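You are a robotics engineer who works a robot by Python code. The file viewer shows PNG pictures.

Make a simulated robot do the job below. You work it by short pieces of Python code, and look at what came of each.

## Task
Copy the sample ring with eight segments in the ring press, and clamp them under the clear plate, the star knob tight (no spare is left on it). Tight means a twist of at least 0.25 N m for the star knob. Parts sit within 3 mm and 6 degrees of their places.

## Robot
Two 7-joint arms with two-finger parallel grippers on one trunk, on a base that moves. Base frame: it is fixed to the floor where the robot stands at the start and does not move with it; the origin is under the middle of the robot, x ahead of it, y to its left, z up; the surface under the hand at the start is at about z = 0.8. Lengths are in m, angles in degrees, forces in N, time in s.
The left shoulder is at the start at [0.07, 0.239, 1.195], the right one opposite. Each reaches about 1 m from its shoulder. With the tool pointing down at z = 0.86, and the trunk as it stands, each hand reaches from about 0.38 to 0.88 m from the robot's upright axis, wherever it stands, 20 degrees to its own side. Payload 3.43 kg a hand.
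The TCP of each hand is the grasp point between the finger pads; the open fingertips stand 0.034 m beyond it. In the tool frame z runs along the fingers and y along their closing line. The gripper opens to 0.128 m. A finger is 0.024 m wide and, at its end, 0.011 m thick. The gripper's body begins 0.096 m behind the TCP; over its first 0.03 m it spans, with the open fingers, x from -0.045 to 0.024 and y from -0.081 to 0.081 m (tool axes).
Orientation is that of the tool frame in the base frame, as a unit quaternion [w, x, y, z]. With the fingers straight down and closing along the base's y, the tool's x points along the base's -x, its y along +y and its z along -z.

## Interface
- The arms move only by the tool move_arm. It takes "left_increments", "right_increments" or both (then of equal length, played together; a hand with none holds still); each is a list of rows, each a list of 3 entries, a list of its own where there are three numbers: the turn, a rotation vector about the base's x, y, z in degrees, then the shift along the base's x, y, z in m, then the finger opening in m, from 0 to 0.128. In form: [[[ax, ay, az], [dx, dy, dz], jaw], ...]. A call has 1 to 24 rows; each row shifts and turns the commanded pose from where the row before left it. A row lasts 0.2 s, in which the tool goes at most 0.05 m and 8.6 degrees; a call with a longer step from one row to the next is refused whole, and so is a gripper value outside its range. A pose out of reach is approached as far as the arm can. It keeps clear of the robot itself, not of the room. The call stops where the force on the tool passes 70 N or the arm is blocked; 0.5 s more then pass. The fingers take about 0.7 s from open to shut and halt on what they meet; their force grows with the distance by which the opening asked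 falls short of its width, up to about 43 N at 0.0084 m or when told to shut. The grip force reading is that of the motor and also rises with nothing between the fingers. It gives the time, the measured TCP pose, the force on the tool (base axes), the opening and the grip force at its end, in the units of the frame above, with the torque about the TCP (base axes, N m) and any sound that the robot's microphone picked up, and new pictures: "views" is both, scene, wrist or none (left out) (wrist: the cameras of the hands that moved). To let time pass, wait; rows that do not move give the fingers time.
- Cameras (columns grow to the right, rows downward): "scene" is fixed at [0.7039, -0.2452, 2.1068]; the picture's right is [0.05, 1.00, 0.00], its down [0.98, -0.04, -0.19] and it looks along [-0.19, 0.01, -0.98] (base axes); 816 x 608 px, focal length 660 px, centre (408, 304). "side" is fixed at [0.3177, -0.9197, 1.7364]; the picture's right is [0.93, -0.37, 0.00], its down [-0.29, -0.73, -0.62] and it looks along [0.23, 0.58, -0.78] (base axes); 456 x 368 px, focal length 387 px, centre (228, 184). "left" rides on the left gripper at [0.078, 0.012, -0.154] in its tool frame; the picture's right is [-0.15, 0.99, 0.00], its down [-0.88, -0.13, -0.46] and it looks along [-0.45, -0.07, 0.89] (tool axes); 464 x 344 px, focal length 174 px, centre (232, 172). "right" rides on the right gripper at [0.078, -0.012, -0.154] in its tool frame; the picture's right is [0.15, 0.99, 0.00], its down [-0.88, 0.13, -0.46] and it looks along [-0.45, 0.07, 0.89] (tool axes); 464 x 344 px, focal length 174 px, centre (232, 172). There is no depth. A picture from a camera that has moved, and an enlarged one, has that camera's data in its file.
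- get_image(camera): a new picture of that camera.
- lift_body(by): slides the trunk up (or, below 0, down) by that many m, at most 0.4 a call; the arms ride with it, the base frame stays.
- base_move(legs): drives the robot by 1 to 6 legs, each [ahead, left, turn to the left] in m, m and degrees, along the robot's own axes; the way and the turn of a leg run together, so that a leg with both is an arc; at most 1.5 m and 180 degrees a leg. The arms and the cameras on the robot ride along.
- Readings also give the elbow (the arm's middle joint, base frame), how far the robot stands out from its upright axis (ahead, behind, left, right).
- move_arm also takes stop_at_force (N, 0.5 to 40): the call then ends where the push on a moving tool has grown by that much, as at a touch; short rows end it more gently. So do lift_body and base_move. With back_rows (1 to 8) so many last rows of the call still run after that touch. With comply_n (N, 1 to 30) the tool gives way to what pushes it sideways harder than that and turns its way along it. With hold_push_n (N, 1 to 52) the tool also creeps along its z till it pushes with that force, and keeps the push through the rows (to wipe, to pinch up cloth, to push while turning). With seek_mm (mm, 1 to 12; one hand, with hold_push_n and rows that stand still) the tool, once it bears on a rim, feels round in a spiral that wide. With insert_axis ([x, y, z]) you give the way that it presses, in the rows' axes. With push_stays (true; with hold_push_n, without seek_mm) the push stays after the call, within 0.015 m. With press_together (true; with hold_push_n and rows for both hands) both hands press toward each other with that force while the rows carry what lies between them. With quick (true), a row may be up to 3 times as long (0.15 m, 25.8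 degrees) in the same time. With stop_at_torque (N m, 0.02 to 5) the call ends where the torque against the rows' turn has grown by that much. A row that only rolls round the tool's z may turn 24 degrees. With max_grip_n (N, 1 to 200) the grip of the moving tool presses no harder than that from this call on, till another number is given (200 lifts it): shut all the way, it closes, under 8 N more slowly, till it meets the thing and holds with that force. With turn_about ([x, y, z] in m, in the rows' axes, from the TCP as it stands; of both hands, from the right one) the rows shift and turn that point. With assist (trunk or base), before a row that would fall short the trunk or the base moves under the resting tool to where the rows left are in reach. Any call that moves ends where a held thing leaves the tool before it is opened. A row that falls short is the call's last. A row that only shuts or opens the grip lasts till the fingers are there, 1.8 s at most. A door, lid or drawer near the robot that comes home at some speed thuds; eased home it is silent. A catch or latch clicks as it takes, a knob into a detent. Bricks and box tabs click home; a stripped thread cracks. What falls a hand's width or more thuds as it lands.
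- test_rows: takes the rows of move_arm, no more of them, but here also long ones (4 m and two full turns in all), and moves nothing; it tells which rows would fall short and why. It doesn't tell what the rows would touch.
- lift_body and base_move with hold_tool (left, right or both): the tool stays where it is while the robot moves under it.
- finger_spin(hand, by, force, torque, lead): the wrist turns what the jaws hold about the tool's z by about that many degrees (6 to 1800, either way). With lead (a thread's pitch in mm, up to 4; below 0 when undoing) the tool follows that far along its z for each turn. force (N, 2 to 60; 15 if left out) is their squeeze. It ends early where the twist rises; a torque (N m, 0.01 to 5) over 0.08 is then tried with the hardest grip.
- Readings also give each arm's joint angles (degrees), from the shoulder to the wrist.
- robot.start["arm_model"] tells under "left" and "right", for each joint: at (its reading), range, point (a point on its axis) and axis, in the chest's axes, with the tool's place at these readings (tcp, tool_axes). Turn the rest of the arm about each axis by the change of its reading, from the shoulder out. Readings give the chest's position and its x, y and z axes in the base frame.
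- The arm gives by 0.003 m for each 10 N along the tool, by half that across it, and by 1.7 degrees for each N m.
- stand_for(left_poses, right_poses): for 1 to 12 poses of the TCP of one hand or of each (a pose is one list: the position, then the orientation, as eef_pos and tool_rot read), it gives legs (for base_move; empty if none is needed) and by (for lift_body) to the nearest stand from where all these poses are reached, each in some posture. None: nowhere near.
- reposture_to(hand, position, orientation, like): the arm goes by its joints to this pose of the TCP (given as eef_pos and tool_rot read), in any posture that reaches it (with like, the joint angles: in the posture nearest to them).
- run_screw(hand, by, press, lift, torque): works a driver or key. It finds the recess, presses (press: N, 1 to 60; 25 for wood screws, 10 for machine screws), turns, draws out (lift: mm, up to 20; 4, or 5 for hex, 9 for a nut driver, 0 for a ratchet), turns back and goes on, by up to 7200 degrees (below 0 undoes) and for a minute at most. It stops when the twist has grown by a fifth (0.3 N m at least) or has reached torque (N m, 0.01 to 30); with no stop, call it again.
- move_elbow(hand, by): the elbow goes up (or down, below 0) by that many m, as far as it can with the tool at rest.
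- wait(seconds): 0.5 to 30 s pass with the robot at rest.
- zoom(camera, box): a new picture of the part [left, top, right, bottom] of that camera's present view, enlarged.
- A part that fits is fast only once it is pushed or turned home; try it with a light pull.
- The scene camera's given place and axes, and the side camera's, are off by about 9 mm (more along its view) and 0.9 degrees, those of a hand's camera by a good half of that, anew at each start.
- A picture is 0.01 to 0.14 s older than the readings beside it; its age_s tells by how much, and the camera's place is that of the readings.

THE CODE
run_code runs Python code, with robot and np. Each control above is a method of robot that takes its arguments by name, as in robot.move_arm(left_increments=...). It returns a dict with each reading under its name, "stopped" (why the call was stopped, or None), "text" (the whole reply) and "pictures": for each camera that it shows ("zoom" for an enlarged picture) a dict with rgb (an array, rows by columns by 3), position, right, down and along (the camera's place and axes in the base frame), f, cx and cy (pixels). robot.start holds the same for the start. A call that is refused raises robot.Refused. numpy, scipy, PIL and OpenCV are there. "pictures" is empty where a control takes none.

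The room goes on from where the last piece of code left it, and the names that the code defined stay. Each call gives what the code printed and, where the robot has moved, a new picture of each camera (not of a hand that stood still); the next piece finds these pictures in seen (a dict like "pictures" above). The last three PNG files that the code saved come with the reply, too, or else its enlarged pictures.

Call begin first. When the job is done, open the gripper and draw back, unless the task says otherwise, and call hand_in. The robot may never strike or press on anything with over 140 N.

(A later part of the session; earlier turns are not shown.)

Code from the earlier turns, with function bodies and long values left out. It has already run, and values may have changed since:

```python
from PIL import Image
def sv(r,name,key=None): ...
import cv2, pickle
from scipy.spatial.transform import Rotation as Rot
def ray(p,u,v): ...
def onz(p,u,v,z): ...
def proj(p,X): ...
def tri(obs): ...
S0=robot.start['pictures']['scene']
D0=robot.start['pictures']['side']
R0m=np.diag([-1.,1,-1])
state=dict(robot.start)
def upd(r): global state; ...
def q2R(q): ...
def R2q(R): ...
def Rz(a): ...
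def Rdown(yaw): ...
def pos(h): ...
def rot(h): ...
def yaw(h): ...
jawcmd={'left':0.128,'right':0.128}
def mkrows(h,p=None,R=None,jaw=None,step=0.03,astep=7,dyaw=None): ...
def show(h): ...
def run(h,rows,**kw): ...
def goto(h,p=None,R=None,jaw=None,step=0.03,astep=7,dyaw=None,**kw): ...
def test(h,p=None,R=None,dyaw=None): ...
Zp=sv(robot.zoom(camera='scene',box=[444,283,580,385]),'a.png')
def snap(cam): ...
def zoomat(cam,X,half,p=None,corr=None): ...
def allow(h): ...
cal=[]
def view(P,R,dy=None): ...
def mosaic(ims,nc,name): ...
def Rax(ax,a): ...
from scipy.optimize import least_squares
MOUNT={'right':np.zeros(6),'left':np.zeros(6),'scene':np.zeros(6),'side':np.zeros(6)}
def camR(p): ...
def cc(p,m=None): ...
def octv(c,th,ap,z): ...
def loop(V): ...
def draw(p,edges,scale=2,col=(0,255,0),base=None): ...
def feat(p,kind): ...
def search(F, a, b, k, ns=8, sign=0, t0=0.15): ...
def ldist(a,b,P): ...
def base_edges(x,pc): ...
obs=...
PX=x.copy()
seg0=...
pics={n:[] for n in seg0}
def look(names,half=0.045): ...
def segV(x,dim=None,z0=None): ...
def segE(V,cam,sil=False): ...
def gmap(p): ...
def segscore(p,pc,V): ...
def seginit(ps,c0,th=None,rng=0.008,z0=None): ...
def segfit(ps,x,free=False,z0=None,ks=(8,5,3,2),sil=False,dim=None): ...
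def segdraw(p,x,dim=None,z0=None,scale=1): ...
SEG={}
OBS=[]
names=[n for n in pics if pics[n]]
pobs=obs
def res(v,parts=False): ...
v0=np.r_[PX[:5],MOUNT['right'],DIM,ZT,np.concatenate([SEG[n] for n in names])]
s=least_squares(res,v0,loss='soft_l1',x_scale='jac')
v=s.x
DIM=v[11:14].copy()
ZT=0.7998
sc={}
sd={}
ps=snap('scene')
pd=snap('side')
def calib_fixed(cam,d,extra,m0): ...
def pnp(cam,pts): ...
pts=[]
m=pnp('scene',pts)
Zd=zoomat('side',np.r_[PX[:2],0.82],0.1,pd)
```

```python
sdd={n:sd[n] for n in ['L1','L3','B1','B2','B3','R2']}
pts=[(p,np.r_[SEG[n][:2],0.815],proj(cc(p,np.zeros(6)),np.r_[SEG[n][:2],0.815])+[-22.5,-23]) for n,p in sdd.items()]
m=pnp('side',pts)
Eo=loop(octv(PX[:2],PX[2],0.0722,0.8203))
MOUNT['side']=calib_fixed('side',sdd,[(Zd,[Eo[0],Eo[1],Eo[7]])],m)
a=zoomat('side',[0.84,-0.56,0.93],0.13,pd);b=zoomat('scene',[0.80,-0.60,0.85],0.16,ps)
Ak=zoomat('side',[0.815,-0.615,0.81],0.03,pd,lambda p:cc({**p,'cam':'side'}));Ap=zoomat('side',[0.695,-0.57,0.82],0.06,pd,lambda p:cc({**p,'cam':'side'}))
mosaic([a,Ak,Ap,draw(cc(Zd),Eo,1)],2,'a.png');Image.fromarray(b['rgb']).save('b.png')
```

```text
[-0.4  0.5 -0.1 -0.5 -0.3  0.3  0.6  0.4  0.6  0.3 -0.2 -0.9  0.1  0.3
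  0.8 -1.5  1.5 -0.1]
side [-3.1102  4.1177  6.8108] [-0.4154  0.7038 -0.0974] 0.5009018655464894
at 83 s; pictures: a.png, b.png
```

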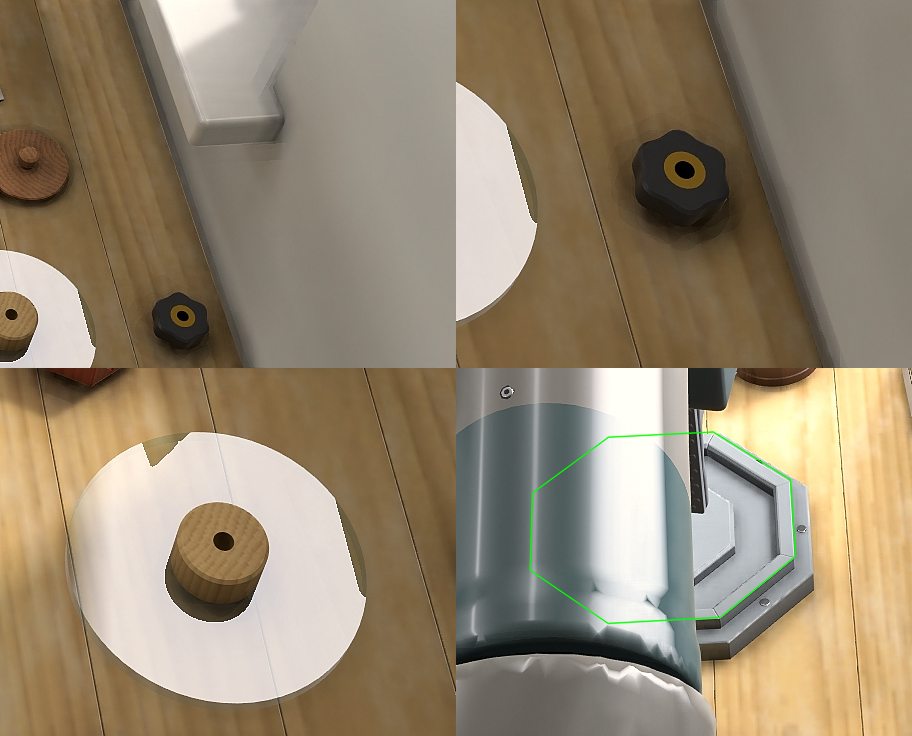

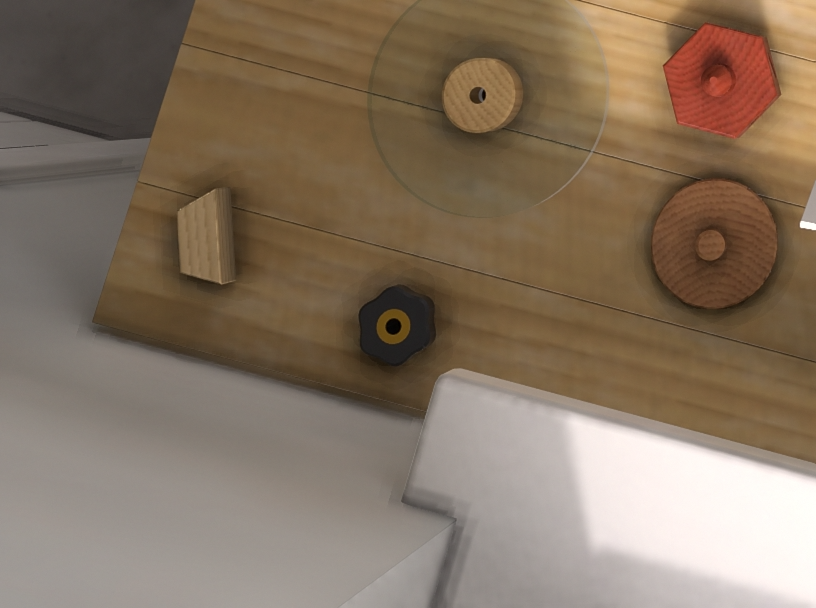

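```python
S0['cam']='scene';D0['cam']='side'
ca,cb,cS,cD=cc(a),cc(b),cc(S0),cc(D0)
c1=onz(cb,93,322,ZT);c2=onz(cS,223,199.5,ZT);c3=onz(cS,815,344,ZT);print('corners',c1,c2,c3)
TA=np.degrees(np.arctan2(c3[1]-c2[1],c3[0]-c2[0]))-90;print('table angle',TA)
def T(X): return Rz(-TA)@np.array(X,float)
def Ti(X): return Rz(TA)@np.array(X,float)
print('table corners',T(c1),T(c2),T(c3))
for n,o in dict(sillfront=[(ca,199,120),(cb,444,374)],sillwall=[(ca,281,116),(cb,404,499)],knobtop=[(cc(Ak),684.5-456,170),(cb,393.5,326.5)],hubtop=[(cc(Ap),223.5,541-368),(cb,478,95)],cardtop=[(cS,331,471),(cD,311,132)],cardbot=[(cS,362,385),(cD,243,201)],cardtop2=[(cS,602,521),(cD,271,38)],cup=[(cS,427,291),(cD,173,156)],window=[(cb,456,519),(ca,264,88)]).items():
    X,e=tri(o);print(n,X,'T',T(X),e)
x0=seginit([b],seg0['L4'],rng=0.016);x,_,e=segfit([b],x0);SEG['L4']=x;print('L4',x,T(np.r_[x[:2],0]),e)
print('press',T(np.r_[PX[:2],0]))
for n in SEG: print(n,T(np.r_[SEG[n][:2],0])[:2],SEG[n][2]-TA)
print('plate edge',[onz(cb,u,v,0.804) for u,v in[(370,95),(608,100),(488,217)]], 'hub',[onz(cb,u,v,0.84) for u,v in[(442,95),(515,95)]],'knob',[onz(cb,u,v,0.825) for u,v in[(396,287),(392,366),(360,316),(427,338)]])
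print('sample',onz(cS,657,516,0.822))
```

```text
corners [ 0.8007 -0.7806  0.7998] [ 0.2134 -0.5983  0.7998] [0.579  0.5821 0.7998]
table angle -17.20776617592749
table corners [ 0.9958 -0.5088  0.7998] [ 0.3809 -0.5084  0.7998] [0.3809 0.7273 0.7998]
sillfront [ 0.8194 -0.5447  0.9801] T [ 0.9439 -0.2779  0.9801] [array([1.9, 0.1]), array([ 1.7, -2.2])]
sillwall [ 0.8734 -0.5628  0.9807] T [ 1.0008 -0.2793  0.9807] [array([2.4, 0.2]), array([ 2.2, -2.8])]
knobtop [ 0.8105 -0.6122  0.8232] T [ 0.9553 -0.345   0.8232] [array([-0.3, -0. ]), array([-0.1,  0.2])]
hubtop [ 0.6917 -0.5656  0.8269] T [ 0.828  -0.3356  0.8269] [array([0.4, 0. ]), array([ 0.2, -0.2])]
cardtop [ 0.7604 -0.3678  1.0661] T [ 0.8352 -0.1264  1.0661] [array([-0.9,  1.5]), array([-1.1, -0.1])]
cardbot [ 0.6118 -0.3279  0.801 ] T [ 0.6814 -0.1322  0.801 ] [array([-0.2,  0.4]), array([-0.3, -0. ])]
cardtop2 [0.8547 0.0405 1.0624] T [0.8045 0.2915 1.0624] [array([ 0.1, -0.2]), array([0.1, 0. ])]
cup [ 0.454  -0.1945  0.9234] T [ 0.4913 -0.0514  0.9234] [array([ 0.3, -0.8]), array([0.6, 0.1])]
window [ 0.8819 -0.5381  0.9773] T [ 1.0016 -0.2531  0.9773] [array([ 5.9, -7.9]), array([6.4, 0.3])]
L4 [ 0.759  -0.7167 94.4717] [ 0.9371 -0.4601  0.    ] 0.1877761592737078
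press [0.5111 0.1296 0.    ]
L1 [ 0.4726 -0.4694] 280.0657465604375
L2 [ 0.4289 -0.3282] 29.41084727001742
L3 [ 0.6093 -0.4613] 299.01304098264865
B1 [ 0.5203 -0.3916] 281.10296813538633
B2 [ 0.6255 -0.1987] 286.07116690013316
B3 [ 0.6012 -0.1047] 154.54906189372684
R1 [ 0.5011 -0.3163] 306.0840112076173
R2 [ 0.758 -0.445] 76.64782779841366
L4 [ 0.9371 -0.4601] 111.6794299339977
plate edge [array([ 0.6882, -0.6304,  0.804 ]), array([ 0.6982, -0.4998,  0.804 ]), array([ 0.7572, -0.5661,  0.804 ])] hub [array([ 0.6909, -0.5817,  0.84  ]), array([ 0.693 , -0.5428,  0.84  ])] knob [array([ 0.79  , -0.6103,  0.825 ]), array([ 0.8304, -0.6124,  0.825 ]), array([ 0.8038, -0.6294,  0.825 ]), array([ 0.8171, -0.5939,  0.825 ])]
sample [0.8863 0.2136 0.822 ]
at 83 s; pictures: none, as the robot has not moved
```

```python
H='right'
def err(P,R):
    return np.array(P)-pos(H), Rot.from_matrix(R@rot(H).T).as_rotvec(degrees=True)
P=np.r_[SEG['B2'][:2],0.90];R=Rdown(SEG['B2'][2]-270)
goto(H,np.r_[P[:2],1.05],R,jaw=0.05);goto(H,P,R);show(H)
for i in range(5):
    dp,dr=err(P,R);print('err',dp*1e3,dr)
    goto(H,P,R)
dp,dr=err(P,R);print('err',dp*1e3,dr)
upd(robot.wait(seconds=1));dp,dr=err(P,R);print('after wait',dp*1e3,dr)
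p=zoomat(H,np.r_[SEG['B2'][:2],0.82],0.05,None,cc)
x,_,e=segfit([p],SEG['B2']);print(x,SEG['B2'],e)
Image.fromarray(segdraw(p,x,scale=2)).save('a.png')
```

```text
right p [ 0.5358 -0.3739  0.898 ] yaw -1.4 z [ 0.  0. -1.] F [-0.7, 0.0, 0.5] M [-0.02, 0.02, 0.0] w 0.0498 gf 0.1 q [76.5, 63.1, -80.6, 113.0, -96.7, 89.8, -129.3] stop None
err [ 2.9358 -0.9304  2.    ] [0.     0.     0.2384]
err [ 1.1358 -0.6304 -1.    ] [-0.1146  0.0011  0.2384]
err [-1.0642  1.0696  0.4   ] [-0.0034 -0.3437 -0.3345]
err [-1.3642 -0.9304 -1.    ] [0.0023 0.2292 0.1239]
err [ 0.7358 -0.6304  0.3   ] [0.0023 0.2292 0.1239]
err [ 0.9358  1.4696 -0.9   ] [ 0.1123 -0.2303 -0.2199]
after wait [ 0.8358  1.3696 -0.5   ] [ 0.1123 -0.2303 -0.2199]
[  0.5378  -0.3746 268.4972] [  0.5387  -0.3748 268.8634] 0.3472590906538927
at 90 s; pictures: scene, right, side, a.png
```

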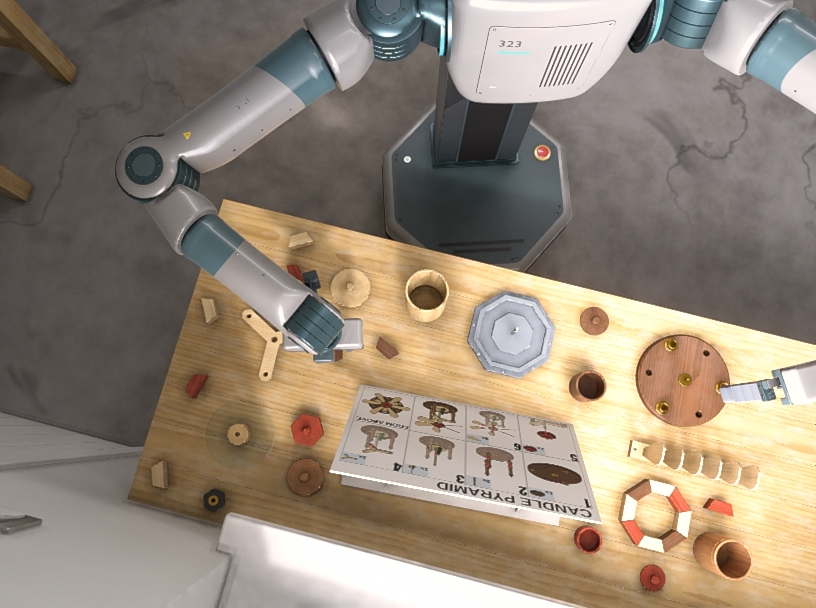

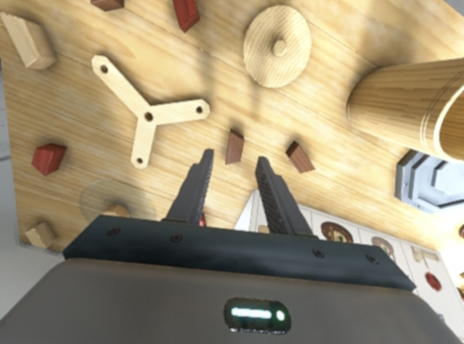

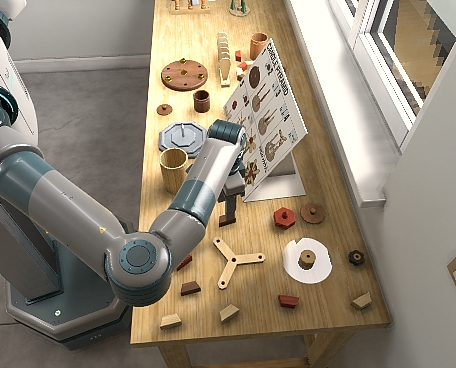

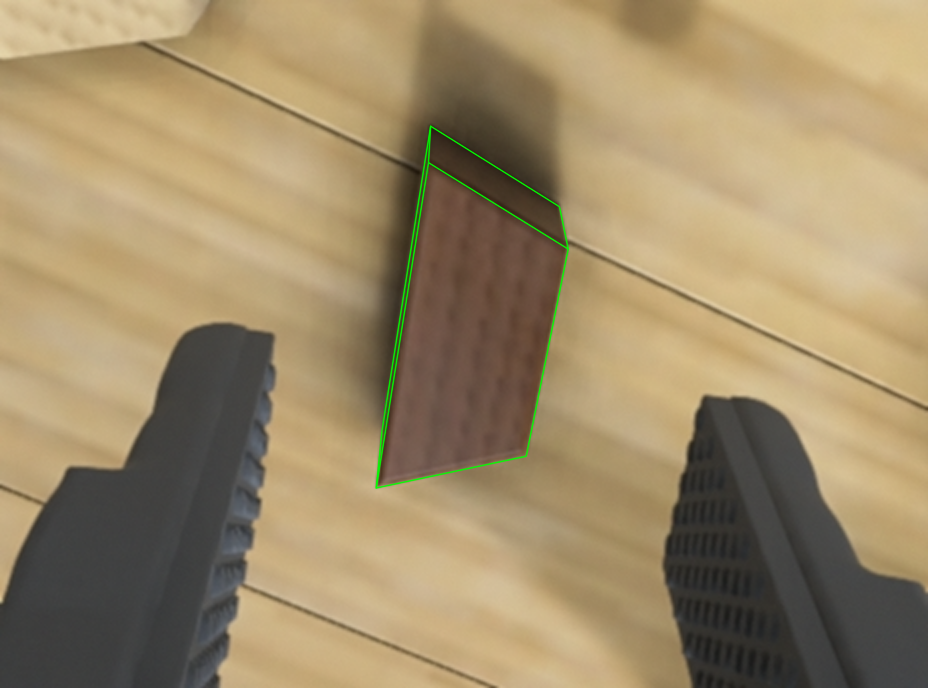

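```python
print(np.array([p['R'].T@(p['position']-p['tcp']) for p in cal[:8]])*1e3)
def probe(d):
    run(H,[[[0,0,0],list(map(float,d)),0.05]]+[[[0,0,0],[0,0,0],0.05]]*2)
    p=zoomat(H,np.r_[SEG['B2'][:2],0.82],0.05,None,cc)
    x,_,e=segfit([p],SEG['B2'])
    print(np.array(d)*1e3,'tcp err',(pos(H)-P)*1e3,'seg',(x[:2]-SEG['B2'][:2])*1e3,round(x[2],2),'chest',state['chest position'],state['right_joint angles'])
for d in ([0,0,0],[0,0,0],[.0005,0,0],[.0005,0,0],[.0005,0,0],[.0005,0,0],[-.0005,0,0],[-.0005,0,0],[-.0005,0,0],[0,.0005,0],[0,.0005,0],[0,.0005,0],[0,0,-.002],[0,0,-.002],[0,0,-.002],[0,0,-.002]): probe(d)
```

```text
[[  76.2368  -10.1994 -153.9807]
 [  77.8882  -12.183  -152.1322]
 [  76.7236   -9.1899 -155.0505]
 [  77.796   -10.9934 -152.2805]
 [  78.1592  -11.0011 -153.2427]
 [  77.4086  -13.0114 -153.4584]
 [  78.6434  -11.2846 -151.8744]
 [  77.3329  -11.0411 -152.5466]]
[0. 0. 0.] tcp err [-0.8358 -1.3696  0.5   ] seg [-0.9796  0.2143] 268.6 chest [0.0044, -0.0003, 1.1883] [76.7, 62.9, -80.5, 112.3, -96.7, 90.2, -130.2]
[0. 0. 0.] tcp err [-0.8358 -1.3696  0.5   ] seg [-0.9703  0.1224] 268.47 chest [0.0044, -0.0003, 1.1883] [76.7, 62.9, -80.5, 112.3, -96.7, 90.2, -130.2]
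[0.5 0.  0. ] tcp err [-0.8358 -1.3696  0.5   ] seg [-0.9777  0.1195] 268.51 chest [0.0044, -0.0003, 1.1883] [76.7, 62.9, -80.5, 112.3, -96.7, 90.2, -130.2]
[0.5 0.  0. ] tcp err [ 0.3642 -0.6696 -0.2   ] seg [-0.401  -0.7753] 268.34 chest [0.0044, -0.0003, 1.1883] [76.6, 62.8, -80.5, 112.1, -96.8, 90.2, -130.3]
[0.5 0.  0. ] tcp err [ 2.5642  0.3304 -0.2   ] seg [0.6669 0.3281] 268.45 chest [0.0045, -0.0003, 1.1883] [76.6, 62.8, -80.5, 111.9, -96.8, 90.2, -130.4]
[0.5 0.  0. ] tcp err [1.9642 0.0304 1.5   ] seg [-0.8785 -0.1676] 268.45 chest [0.0044, -0.0003, 1.1883] [76.7, 62.7, -80.5, 112.0, -96.7, 90.3, -130.3]
[-0.5  0.   0. ] tcp err [1.9642 0.0304 1.5   ] seg [-0.7375 -0.1619] 268.43 chest [0.0044, -0.0003, 1.1883] [76.7, 62.7, -80.5, 112.0, -96.7, 90.3, -130.4]
[-0.5  0.   0. ] tcp err [ 1.1642 -1.4696  0.3   ] seg [-1.3546 -0.3644] 268.61 chest [0.0044, -0.0003, 1.1883] [76.6, 62.8, -80.5, 112.2, -96.7, 90.2, -130.3]
[-0.5  0.   0. ] tcp err [ 1.1642 -1.4696  0.2   ] seg [-1.3506 -0.3367] 268.58 chest [0.0044, -0.0003, 1.1883] [76.6, 62.8, -80.5, 112.2, -96.7, 90.3, -130.3]
[0.  0.5 0. ] tcp err [ 1.1642 -1.4696  0.2   ] seg [-1.3517 -0.3676] 268.57 chest [0.0044, -0.0003, 1.1883] [76.6, 62.8, -80.5, 112.2, -96.7, 90.3, -130.3]
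[0.  0.5 0. ] tcp err [0.6642 0.2304 0.4   ] seg [-0.3738  0.8727] 268.37 chest [0.0044, -0.0003, 1.1883] [76.7, 62.8, -80.4, 112.2, -96.7, 90.4, -130.2]
[0.  0.5 0. ] tcp err [0.5642 0.4304 0.2   ] seg [-0.3727  0.8894] 268.37 chest [0.0044, -0.0003, 1.1883] [76.7, 62.7, -80.4, 112.2, -96.7, 90.3, -130.1]
[ 0.  0. -2.] tcp err [-0.4358  0.8304 -1.7   ] seg [ 0.3424 -1.2994] 268.6 chest [0.0044, -0.0003, 1.1883] [76.5, 62.7, -80.5, 112.2, -96.9, 90.1, -130.1]
[ 0.  0. -2.] tcp err [ 1.8642 -0.4696 -3.7   ] seg [-0.6637  0.4689] 268.58 chest [0.0044, -0.0003, 1.1883] [76.3, 62.7, -80.6, 112.1, -97.0, 89.9, -130.2]
[ 0.  0. -2.] tcp err [ 1.5642  0.9304 -6.2   ] seg [-1.4666  0.4023] 268.44 chest [0.0045, -0.0003, 1.1883] [76.1, 62.6, -80.7, 112.1, -97.2, 89.8, -130.1]
[ 0.  0. -2.] tcp err [ 0.1642 -0.3696 -6.7   ] seg [-0.0529  0.5764] 268.3 chest [0.0044, -0.0003, 1.1883] [75.9, 62.6, -80.7, 112.0, -97.4, 89.6, -130.2]
at 102 s; pictures: scene, right, side, 207_zoom.png, 210_zoom.png, 213_zoom.png
```

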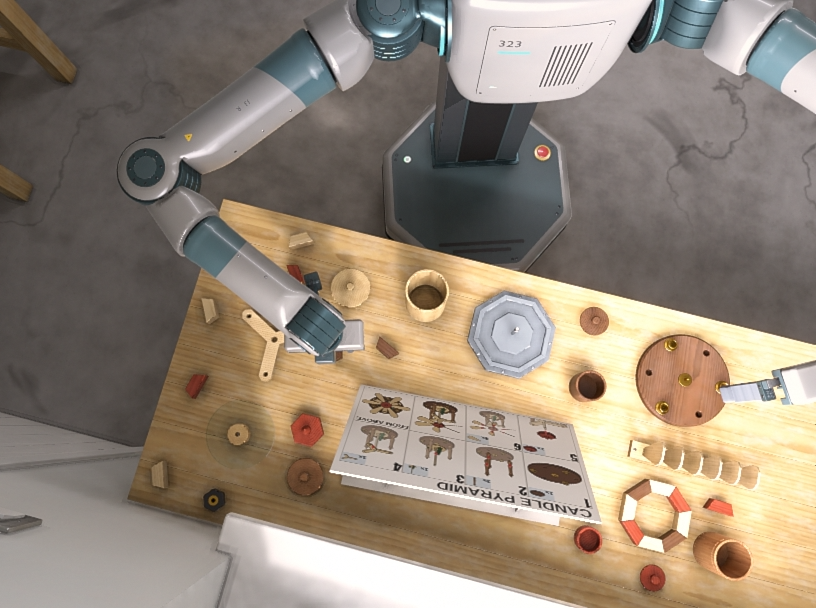

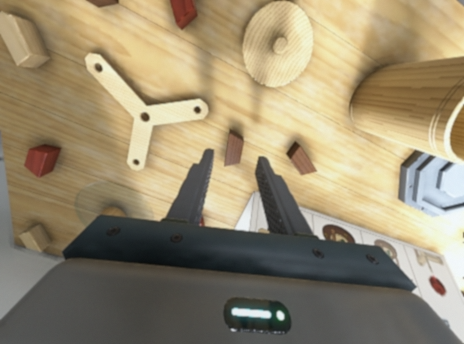

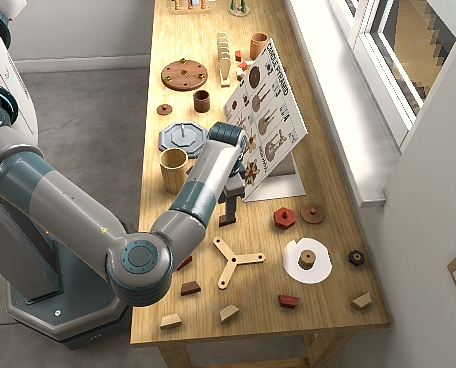

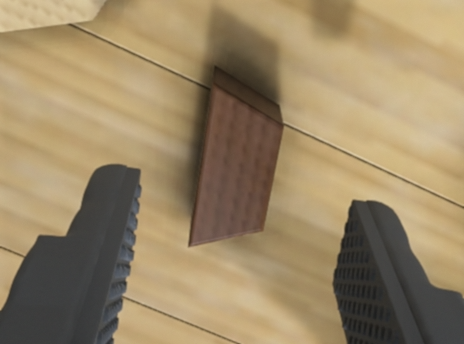

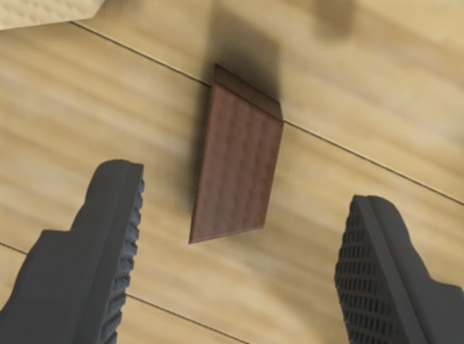

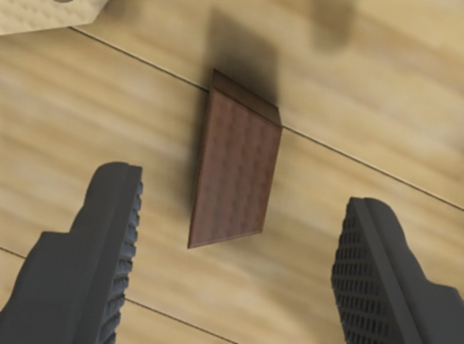

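```python
allpics=cal+[p for n in pics for p in pics[n]]
print('mean mount',np.mean([p['R'].T@(p['position']-p['tcp']) for p in allpics],0)*1e3, Rot.from_matrix(np.array([p['R'].T@camR(p) for p in allpics])).mean().as_matrix().T)
CM=np.array([0.078,-0.012,-0.154]);al=-CM/np.linalg.norm(CM);ri=np.array([al[1],-al[0],0]);ri/=np.linalg.norm(ri);RM=np.stack([ri,np.cross(al,ri),al],1);print(RM.T)
def tool_of(p):
    R=camR(p)@RM.T; return np.array(p['position'])-R@CM,R
def yawR(R): return np.degrees(np.arctan2(-R[0,1],R[1,1]))
def wrap(a): return (a+180)%360-180
STILL=lambda n,j=None:[[[0,0,0],[0,0,0],float(jawcmd[H] if j is None else j)]]*n
def rel(dp=(0,0,0),rv=(0,0,0),jaw=None,step=0.03,astep=7,settle=1,**kw):
    dp=np.array(dp,float);rv=np.array(rv,float);j=jawcmd[H] if jaw is None else jaw
    n=max(1,int(np.ceil(max(np.linalg.norm(dp)/step,np.linalg.norm(rv)/astep))))
    return run(H,[[(rv/n).tolist(),(dp/n).tolist(),float(j)]]*n+STILL(settle,j),**kw)
def best():
    p=snap(H);t,R=tool_of(p);return 0.7*t+0.3*pos(H),Rot.from_matrix(np.array([R,R,rot(H)])).mean().as_matrix()
def level(R,psi):
    return Rot.from_matrix(Rdown(psi)@R.T).as_rotvec(degrees=True)
ZG=ZT+0.0105+0.034
def aim(n,sgn,ztarget,scale=2):
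    p=zoomat(H,np.r_[SEG[n][:2],0.82],0.045,None,cc)
    x0=seginit([p],SEG[n],th=[SEG[n][2]],rng=0.0032)
    x,_,e=segfit([p],x0);t,R=tool_of(p)
    dp=np.r_[x[:2]-t[:2],ztarget-(0.7*t[2]+0.3*pos(H)[2])];rv=level(R,x[2]+sgn*90)
    print('aim',n,x,'e %.2f'%e,'dp',dp*1e3,'rv',rv)
    return dp,rv,segdraw(p,x,scale=scale)
def pick(n,sgn):
    dp,rv,im=aim(n,sgn,ZG+0.022);rel(dp,rv,jaw=0.042,step=0.012)
    dp,rv,im=aim(n,sgn,ZG);rel(dp,rv*0.5,step=0.006,stop_at_force=6)
    print('at grasp',best()[0])
    rel(jaw=0.0,settle=3,max_grip_n=25);show(H)
    t0=best()[0]
    rel([0,0,0.05],step=0.012);show(H)
    return t0
t0=pick('B2',+1)
p=zoomat(H,pos(H)+[0,0,-0.03],0.035,None,cc)
Image.fromarray(cv2.resize(p['rgb'],None,fx=2,fy=2,interpolation=cv2.INTER_CUBIC)).save('a.png')
Image.fromarray(zoomat('side',pos(H)+[0,0,-0.03],0.05,None,lambda p:cc({**p,'cam':'side'}))['rgb']).save('b.png')
```

```text
mean mount [  77.2217  -10.9717 -153.1024] [[ 0.1462  0.9893  0.0006]
 [-0.8804  0.1304 -0.456 ]
 [-0.4511  0.0662  0.89  ]]
[[ 0.1521  0.9884  0.    ]
 [-0.8796  0.1353 -0.4561]
 [-0.4508  0.0693  0.89  ]]
aim B2 [  0.5386  -0.3743 268.582 ] e 0.24 dp [ -1.7794  -0.8492 -25.7866] rv [ 0.2486 -0.2137 -0.1049]
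aim B2 [  0.5389  -0.3735 268.7024] e 0.26 dp [  0.8403   0.1508 -22.5356] rv [-0.2844 -0.0642 -0.0016]
at grasp [ 0.539  -0.3728  0.8425]
right p [ 0.5383 -0.3745  0.8437] yaw -0.8 z [ 0.002 -0.    -1.   ] F [-0.5, 0.8, -0.2] M [-0.02, 0.01, 0.01] w 0.0207 gf 24.6 q [71.1, 62.2, -82.2, 110.9, -101.8, 84.6, -130.5] stop None
right p [ 0.5376 -0.3739  0.8945] yaw -0.8 z [ 0.002 -0.    -1.   ] F [-0.6, 0.8, -0.3] M [0.0, -0.01, 0.0] w 0.0207 gf 24.6 q [75.1, 63.0, -79.6, 112.6, -97.7, 89.7, -130.1] stop None
at 108 s; pictures: scene, right, side, a.png, b.png
```

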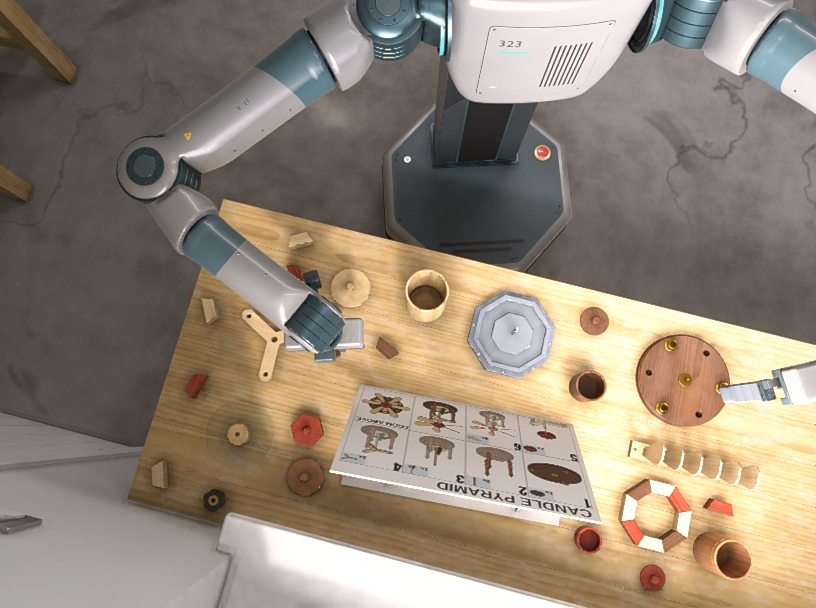

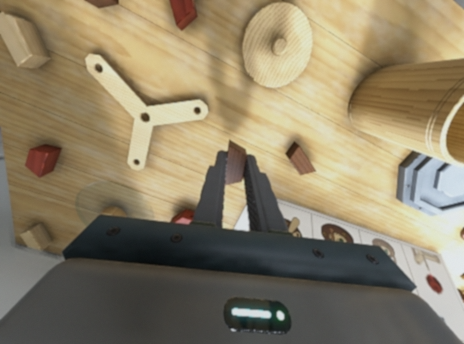

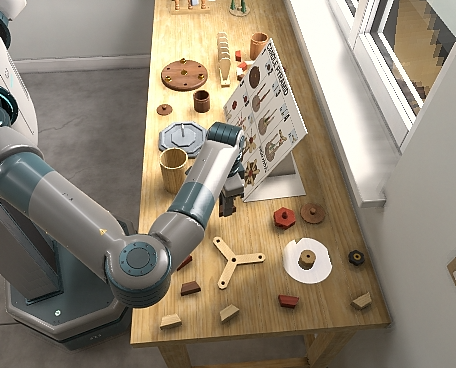

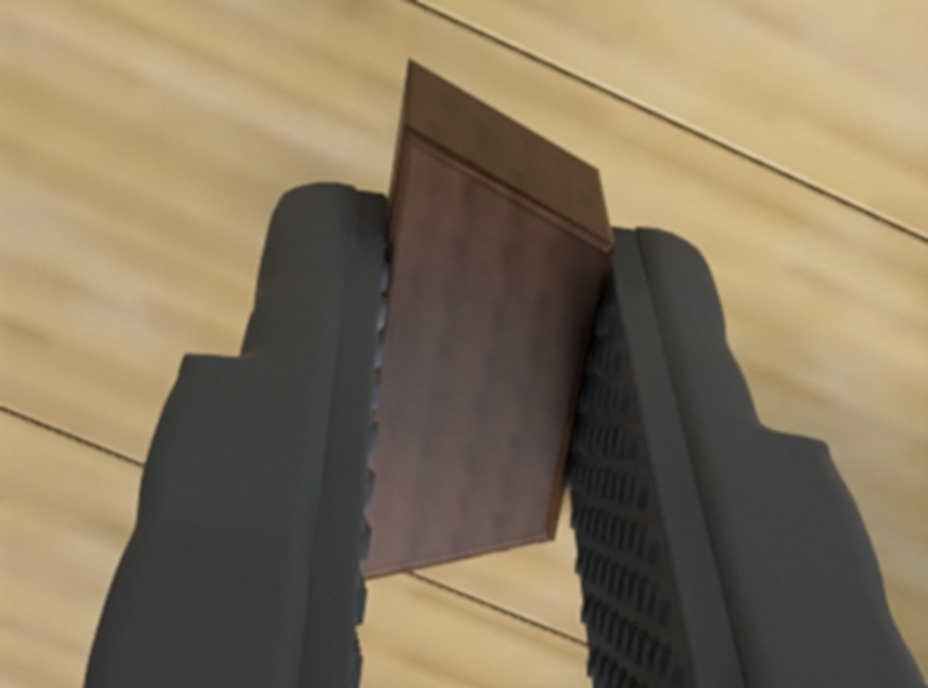

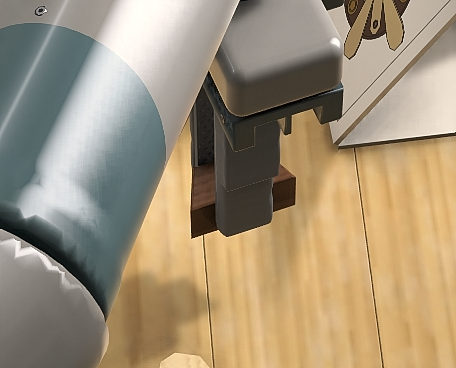

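```python
CM=np.array([0.0775,-0.0115,-0.1535]);RM=Rot.from_matrix(np.array([q['R'].T@camR(q) for q in allpics])).mean().as_matrix()
def virt(p):
    o={k:v for k,v in p.items() if k!='_R'};o['position']=R0m@CM;o['right'],o['down'],o['along']=(R0m@RM).T;return o
def inhand(p,sgn,z0=-0.0435,freez=False):
    pv=virt(p);pc=cc(pv);x=np.array([0,0,-90.*sgn,z0])
    for k in (14,8,5,3):
        V=segV(x,None,x[3]);U=proj(pc,V);O=[]
        for i,j in segE(V,pc['position']):
            L=np.linalg.norm(U[i]-U[j])
            if L<12: continue
            long_=(i,j) in((0,1),(2,3),(4,5),(6,7))
            if long_ and i>=4: continue
            for P,g,t in search(feat(pv,'rgb'),U[i],U[j],k if not long_ else 4,ns=max(2,int(L/10)),t0=0.06 if long_ else 0.15):
                X=V[i]+t*(V[j]-V[i])
                if long_ and abs(X[0])<0.0135: continue
                O.append((i,j,P,min(1,g/15)))
        def res(v):
            U=proj(pc,segV(v,None,v[3]))
            return np.r_[[ldist(U[i],U[j],P)*w for i,j,P,w in O],(v[3]-z0)/(0.003 if freez else 0.0001),v[1]/0.0005,(v[2]+90*sgn)/0.3]
        s=least_squares(res,x,loss='cauchy',x_scale=[.001,.001,1,.001]);x=s.x
    return x,np.median(abs(s.fun)),segdraw(pv,x,None,x[3],2)
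for fz in(False,True):
    xh,e,im=inhand(p,1,freez=fz);print(xh*[1e3,1e3,1,1e3],e)
Image.fromarray(im).save('a.png')
zs=zoomat('side',pos(H)+[0,0,-0.03],0.05,None,lambda p:cc({**p,'cam':'side'}))
t,R=best();Rw=R@R0m.T
V=segV(xh,None,xh[3])@Rw.T+t
F=np.array([[.012,-.0215,-.034],[-.012,-.0215,-.034],[-.012,-.0105,-.034],[.012,-.0105,-.034]])@Rw.T+t
Image.fromarray(draw(cc(zs),[(V[i],V[j]) for i,j in segE(V,zs['position'])]+loop(F),2)).save('b.png')
```

```text
[  0.0331   0.1819 -89.1496 -43.4737] 0.3589311056944422
[ -0.4842  -0.1935 -89.7824 -42.1625] 0.22262647734552993
at 108 s; pictures: a.png, b.png
```

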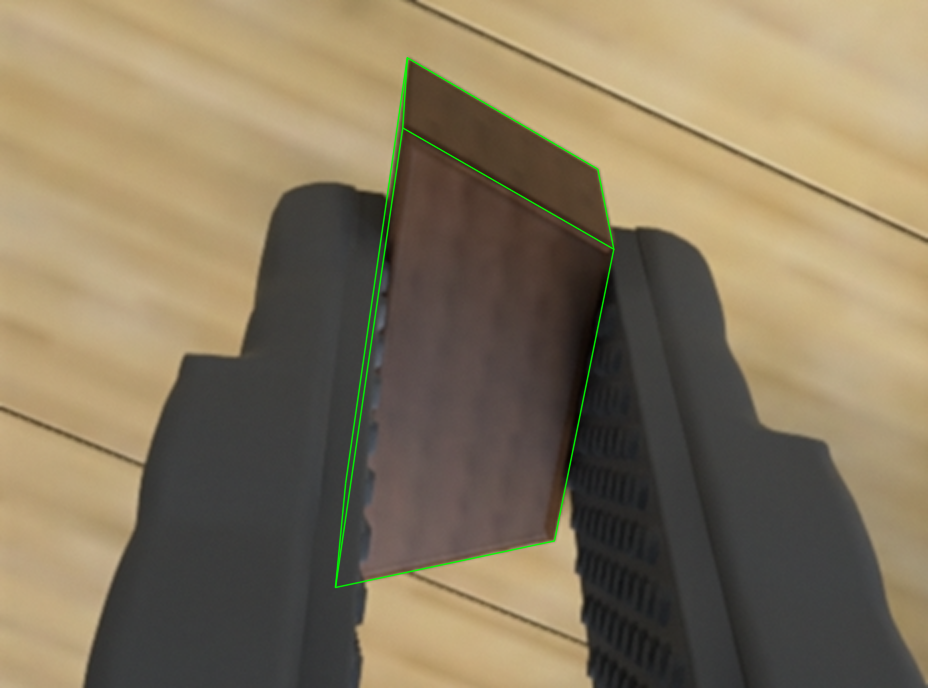

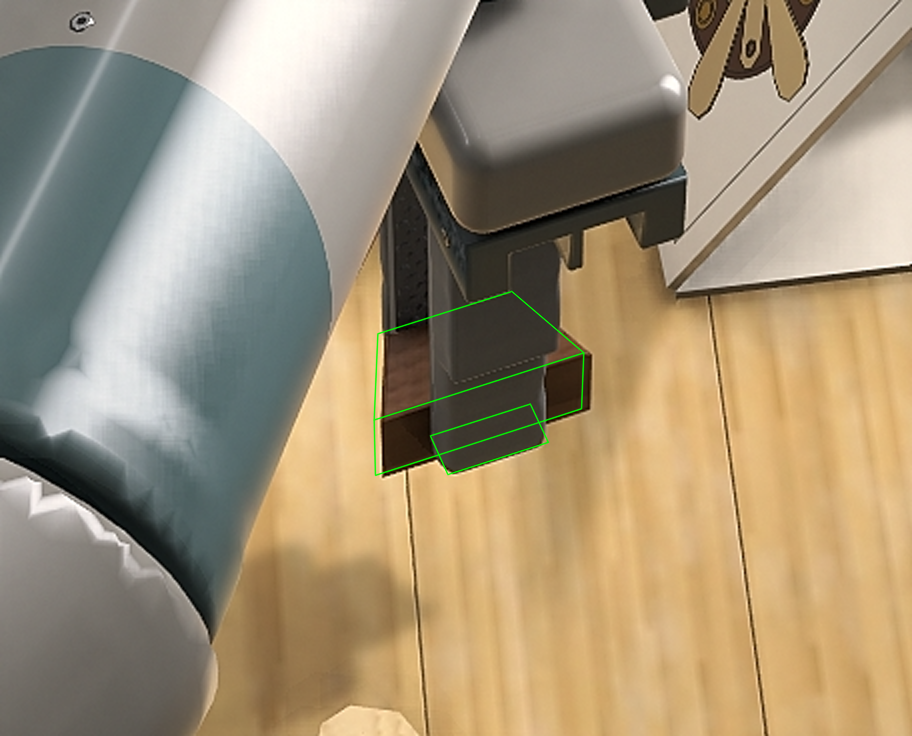

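```python
PLACED={}
RS=0.0513;ZF=0.8121
def slot(k,px=None,r=None):
    px=PX if px is None else px;r=RS if r is None else r
    a=px[2]+45*k;return np.array([px[0]+r*np.cos(np.radians(a)),px[1]+r*np.sin(np.radians(a)),a])
def hullmask(M,pc,V,d=4):
    U=proj(pc,V).astype(np.float32);h=cv2.convexHull(U).reshape(-1,2).round().astype(np.int32)
    cv2.fillConvexPoly(M,h,1);cv2.polylines(M,[h],True,1,2*d)
def handmask(p,w,held=None):
    pv=cc(virt(p));M=np.zeros(p['rgb'].shape[:2],np.uint8)
    for s in(-1,1):
        hullmask(M,pv,np.array([[x,s*(w/2+y),z] for x,y,z in [(a,b,-.034) for a in(-.013,.013) for b in(0,.012)]+[(a,b,.0) for a in(-.014,.014) for b in(0,.019)]+[(a,b,.07) for a in(-.016,.016) for b in(0,.03)]]))
    if held is not None: hullmask(M,pv,segV(held,None,held[3]))
    return M
def pressfit(p,M0=None,ks=(7,4,2),tilt=False):
    pc=cc(p);x=np.r_[PX[:3],0.]
    for k in ks:
        M=np.zeros(p['rgb'].shape[:2],np.uint8) if M0 is None else M0.copy()
        for kk in PLACED: hullmask(M,pc,segV(slot(kk,x),None,ZF+x[3]),3)
        M2=M.copy();hullmask(M2,pc,octv(x,x[2],0.0722,0.8203+x[3]),3)
        O=[]
        for li,(ap,z,kind,MM) in enumerate([(PX[3],PX[4],'blue',M2),(0.0722,0.8203,'lum',M)]):
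            U=proj(pc,octv(x,x[2],ap,z+x[3]));cen=proj(pc,[x[0],x[1],z])
            for i in range(8):
                n=np.array([np.cos(np.radians(x[2]+45*i)),np.sin(np.radians(x[2]+45*i))])
                vis=(pc['position'][:2]-x[:2])@n>ap
                sg=np.sign(ldist(U[i-1],U[i],cen))
                for P,g,t in search(feat(p,'lum' if vis else kind),U[i-1],U[i],k if li==0 else min(k,3),ns=10,sign=sg,t0=0.08):
                    if MM[int(P[1]),int(P[0])] or g<(6 if li==0 else 4): continue
                    if li==1 and k>5: continue
                    O.append((li,i,P))
        def res(v):
            U=[proj(pc,octv(v,v[2],ap,z+v[3])) for ap,z in((PX[3],PX[4]),(0.0722,0.8203))]
            return np.r_[[ldist(U[li][i-1],U[li][i],P) for li,i,P in O],v[3]/0.0006,(v[2]-PX[2])/0.15]
        s=least_squares(res,x,loss='cauchy',f_scale=0.7,x_scale=[.001,.001,1,.001]);x=s.x
    im=draw(pc,loop(octv(x,x[2],0.0632,0.818+x[3]))+loop(octv(x,x[2],0.0395,0.818+x[3])),2)
    for li,i,P in O: cv2.circle(im,tuple(((P+.5)*2-.5).round().astype(int).tolist()),2,(255,0,0),-1)
    return x,len(O),np.median(abs(s.fun)),im
def tohover(k,sgn,psi,zb=0.045):
    t,R=best();rel([0,0,1.02-t[2]],step=0.03,settle=0)
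    s=slot(k);t,R=best();d=psi-yawR(R)
    return s,d
def aimslot(k,sgn,xh,zb,dr=0.0):
    # zb: wanted height of the segment's bottom over the groove floor
    p=zoomat(H,np.r_[PX[:2],0.815],0.095,None,cc)
    x,n,e,im=pressfit(p,handmask(p,state[H+'_grip_width'],xh))
    t,R=tool_of(p);Rw=R@R0m.T;cb_=Rw@np.array([xh[0],xh[1],xh[3]])+t
    s=slot(k,x,RS+dr);rv=level(R,s[2]+sgn*90)
    cb2=Rot.from_rotvec(rv,degrees=True).apply(cb_-t)+t
    dp=np.r_[s[:2]-cb2[:2],ZF+x[3]+zb-cb2[2]]
    a=np.radians(s[2]);print('press',(x[:2]-PX[:2])*1e3,'%.2f dz %.2f n %d e %.2f'%(x[2],x[3]*1e3,n,e),'| dp',dp*1e3,'rad %.2f tan %.2f'%(1e3*(dp[0]*np.cos(a)+dp[1]*np.sin(a)),1e3*(-dp[0]*np.sin(a)+dp[1]*np.cos(a))),'rv',rv.round(2))
    return dp,rv,im
t,R=best();rel([0,0,1.02-t[2]],settle=0)
s=slot(5);t,R=best();rel(np.r_[s[:2]-t[:2],0],[0,0,-62.2-yawR(R)],step=0.035);show(H)
t,R=best();rel(np.r_[s[:2]-t[:2],0.90-t[2]],level(R,-62.2),step=0.02);show(H)
p=zoomat(H,pos(H)+[0,0,-0.03],0.035,None,cc);xh,e,im1=inhand(p,1,z0=-0.043,freez=True);print(xh*[1e3,1e3,1,1e3],e)
dp,rv,im=aimslot(5,1,xh,0.012)
Image.fromarray(im).save('a.png')
```

```text
right p [ 0.4816 -0.0558  1.0176] yaw -62.3 z [-0.004 -0.002 -1.   ] F [-0.2, 0.1, 0.1] M [0.03, -0.02, -0.01] w 0.0207 gf 24.2 q [91.6, 24.8, -80.7, 119.0, -84.0, 98.0, -23.1] stop None
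right p [ 0.4816 -0.0506  0.9028] yaw -62.3 z [ 0.002 -0.004 -1.   ] F [-0.9, 0.4, -0.3] M [-0.04, -0.02, 0.0] w 0.0207 gf 25.1 q [81.3, 24.5, -88.0, 119.1, -98.1, 92.6, -23.5] stop None
[ -0.7342  -0.383  -89.8576 -41.5582] 0.30169779670323815
press [-0.695   1.2199] -17.16 dz -1.00 n 101 e 0.21 | dp [ -0.8288  -2.0232 -36.7108] rad 1.68 tan 1.40 rv [ 0.19  0.07 -0.01]
at 115 s; pictures: scene, right, side, a.png
```

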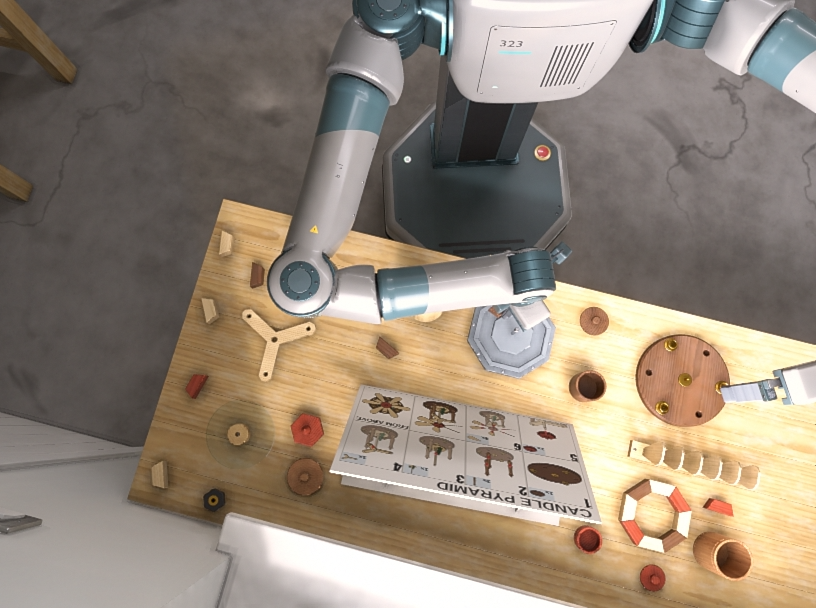

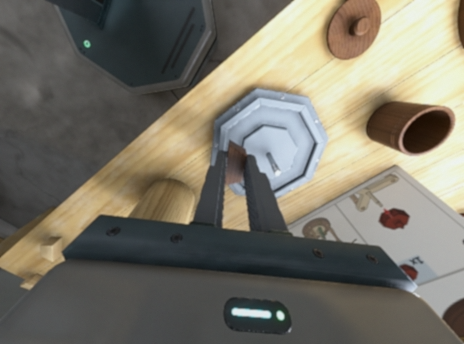

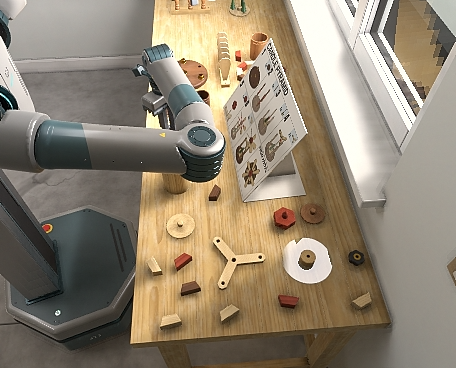

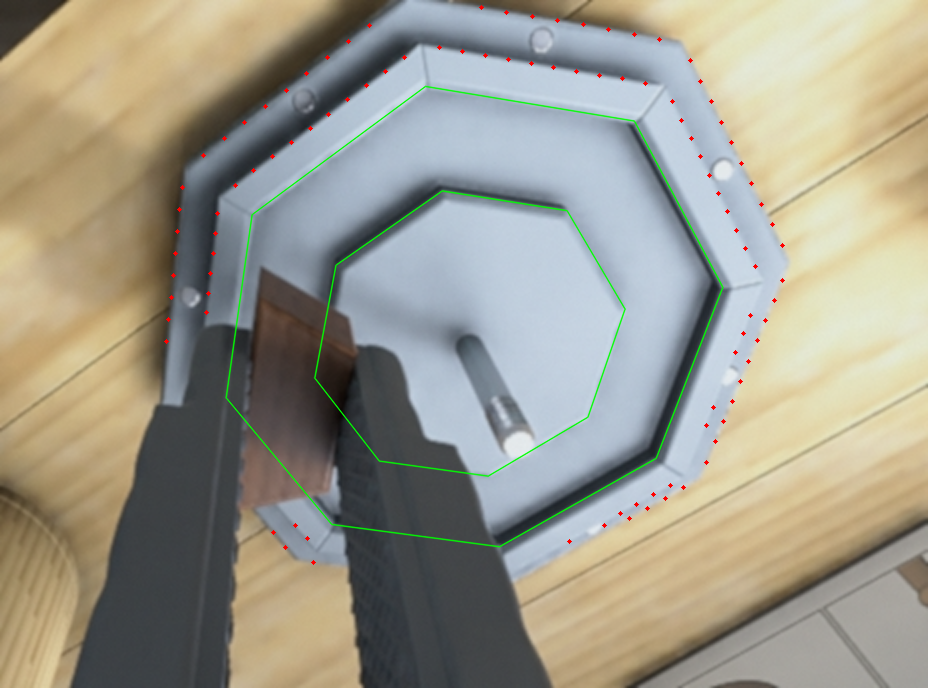

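```python
xh,e,im1=inhand(p,1,z0=-0.0436);print(xh*[1e3,1e3,1,1e3],e)
dp,rv,im=aimslot(5,1,xh,0.013);rel(dp,rv,step=0.01,settle=2)
dp,rv,im=aimslot(5,1,xh,0.011);rel(dp,rv*0.5,settle=2)
dp,rv,im=aimslot(5,1,xh,0.011)
rel([dp[0],dp[1],0],settle=1)
r=rel([0,0,dp[2]-0.011-0.002],step=0.002,settle=0,stop_at_force=4);show(H)
dp,rv,im=aimslot(5,1,xh,0.0)
Image.fromarray(im).save('a.png')
```

```text
[ -0.2339   0.5455 -87.007  -43.6041] 0.49156555170919447
press [-0.6976  1.2199] -17.16 dz -0.99 n 102 e 0.22 | dp [ -1.8858  -2.015  -33.6622] rad 2.61 tan 0.90 rv [ 0.19  0.07 -0.01]
press [-0.4309  0.9684] -17.17 dz -0.31 n 95 e 0.20 | dp [ 0.5925  0.3062 -1.193 ] rad -0.67 tan 0.01 rv [0.15 0.14 0.07]
press [-0.8421  0.7746] -17.17 dz -0.96 n 97 e 0.22 | dp [0.3901 0.0909 0.7605] rad -0.39 tan 0.10 rv [-0.3   0.14  0.07]
  STOPPED stopped in row 7 (right hand): the force on the tool changed by as much as was asked; the commanded pose now lies on the row's line, as far along as the tool got
right p [ 0.4797 -0.0501  0.8579] yaw -62.3 z [-0.     0.007 -1.   ] F [-0.4, 1.3, -0.3] M [0.06, 0.0, -0.01] w 0.0207 gf 24.8 q [77.2, 25.1, -90.5, 118.3, -103.3, 90.0, -24.6] stop stopped in row 7 (right hand): the force on the tool changed by as much as was asked; the commanded pose now lies on the row's line, as far along as the tool got
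press [-0.7212  2.1185] -17.14 dz -1.26 n 95 e 0.20 | dp [-0.3022  0.012  -1.8902] rad 0.26 tan -0.15 rv [-0.41  0.1   0.08]
at 119 s; pictures: scene, right, side, a.png
```

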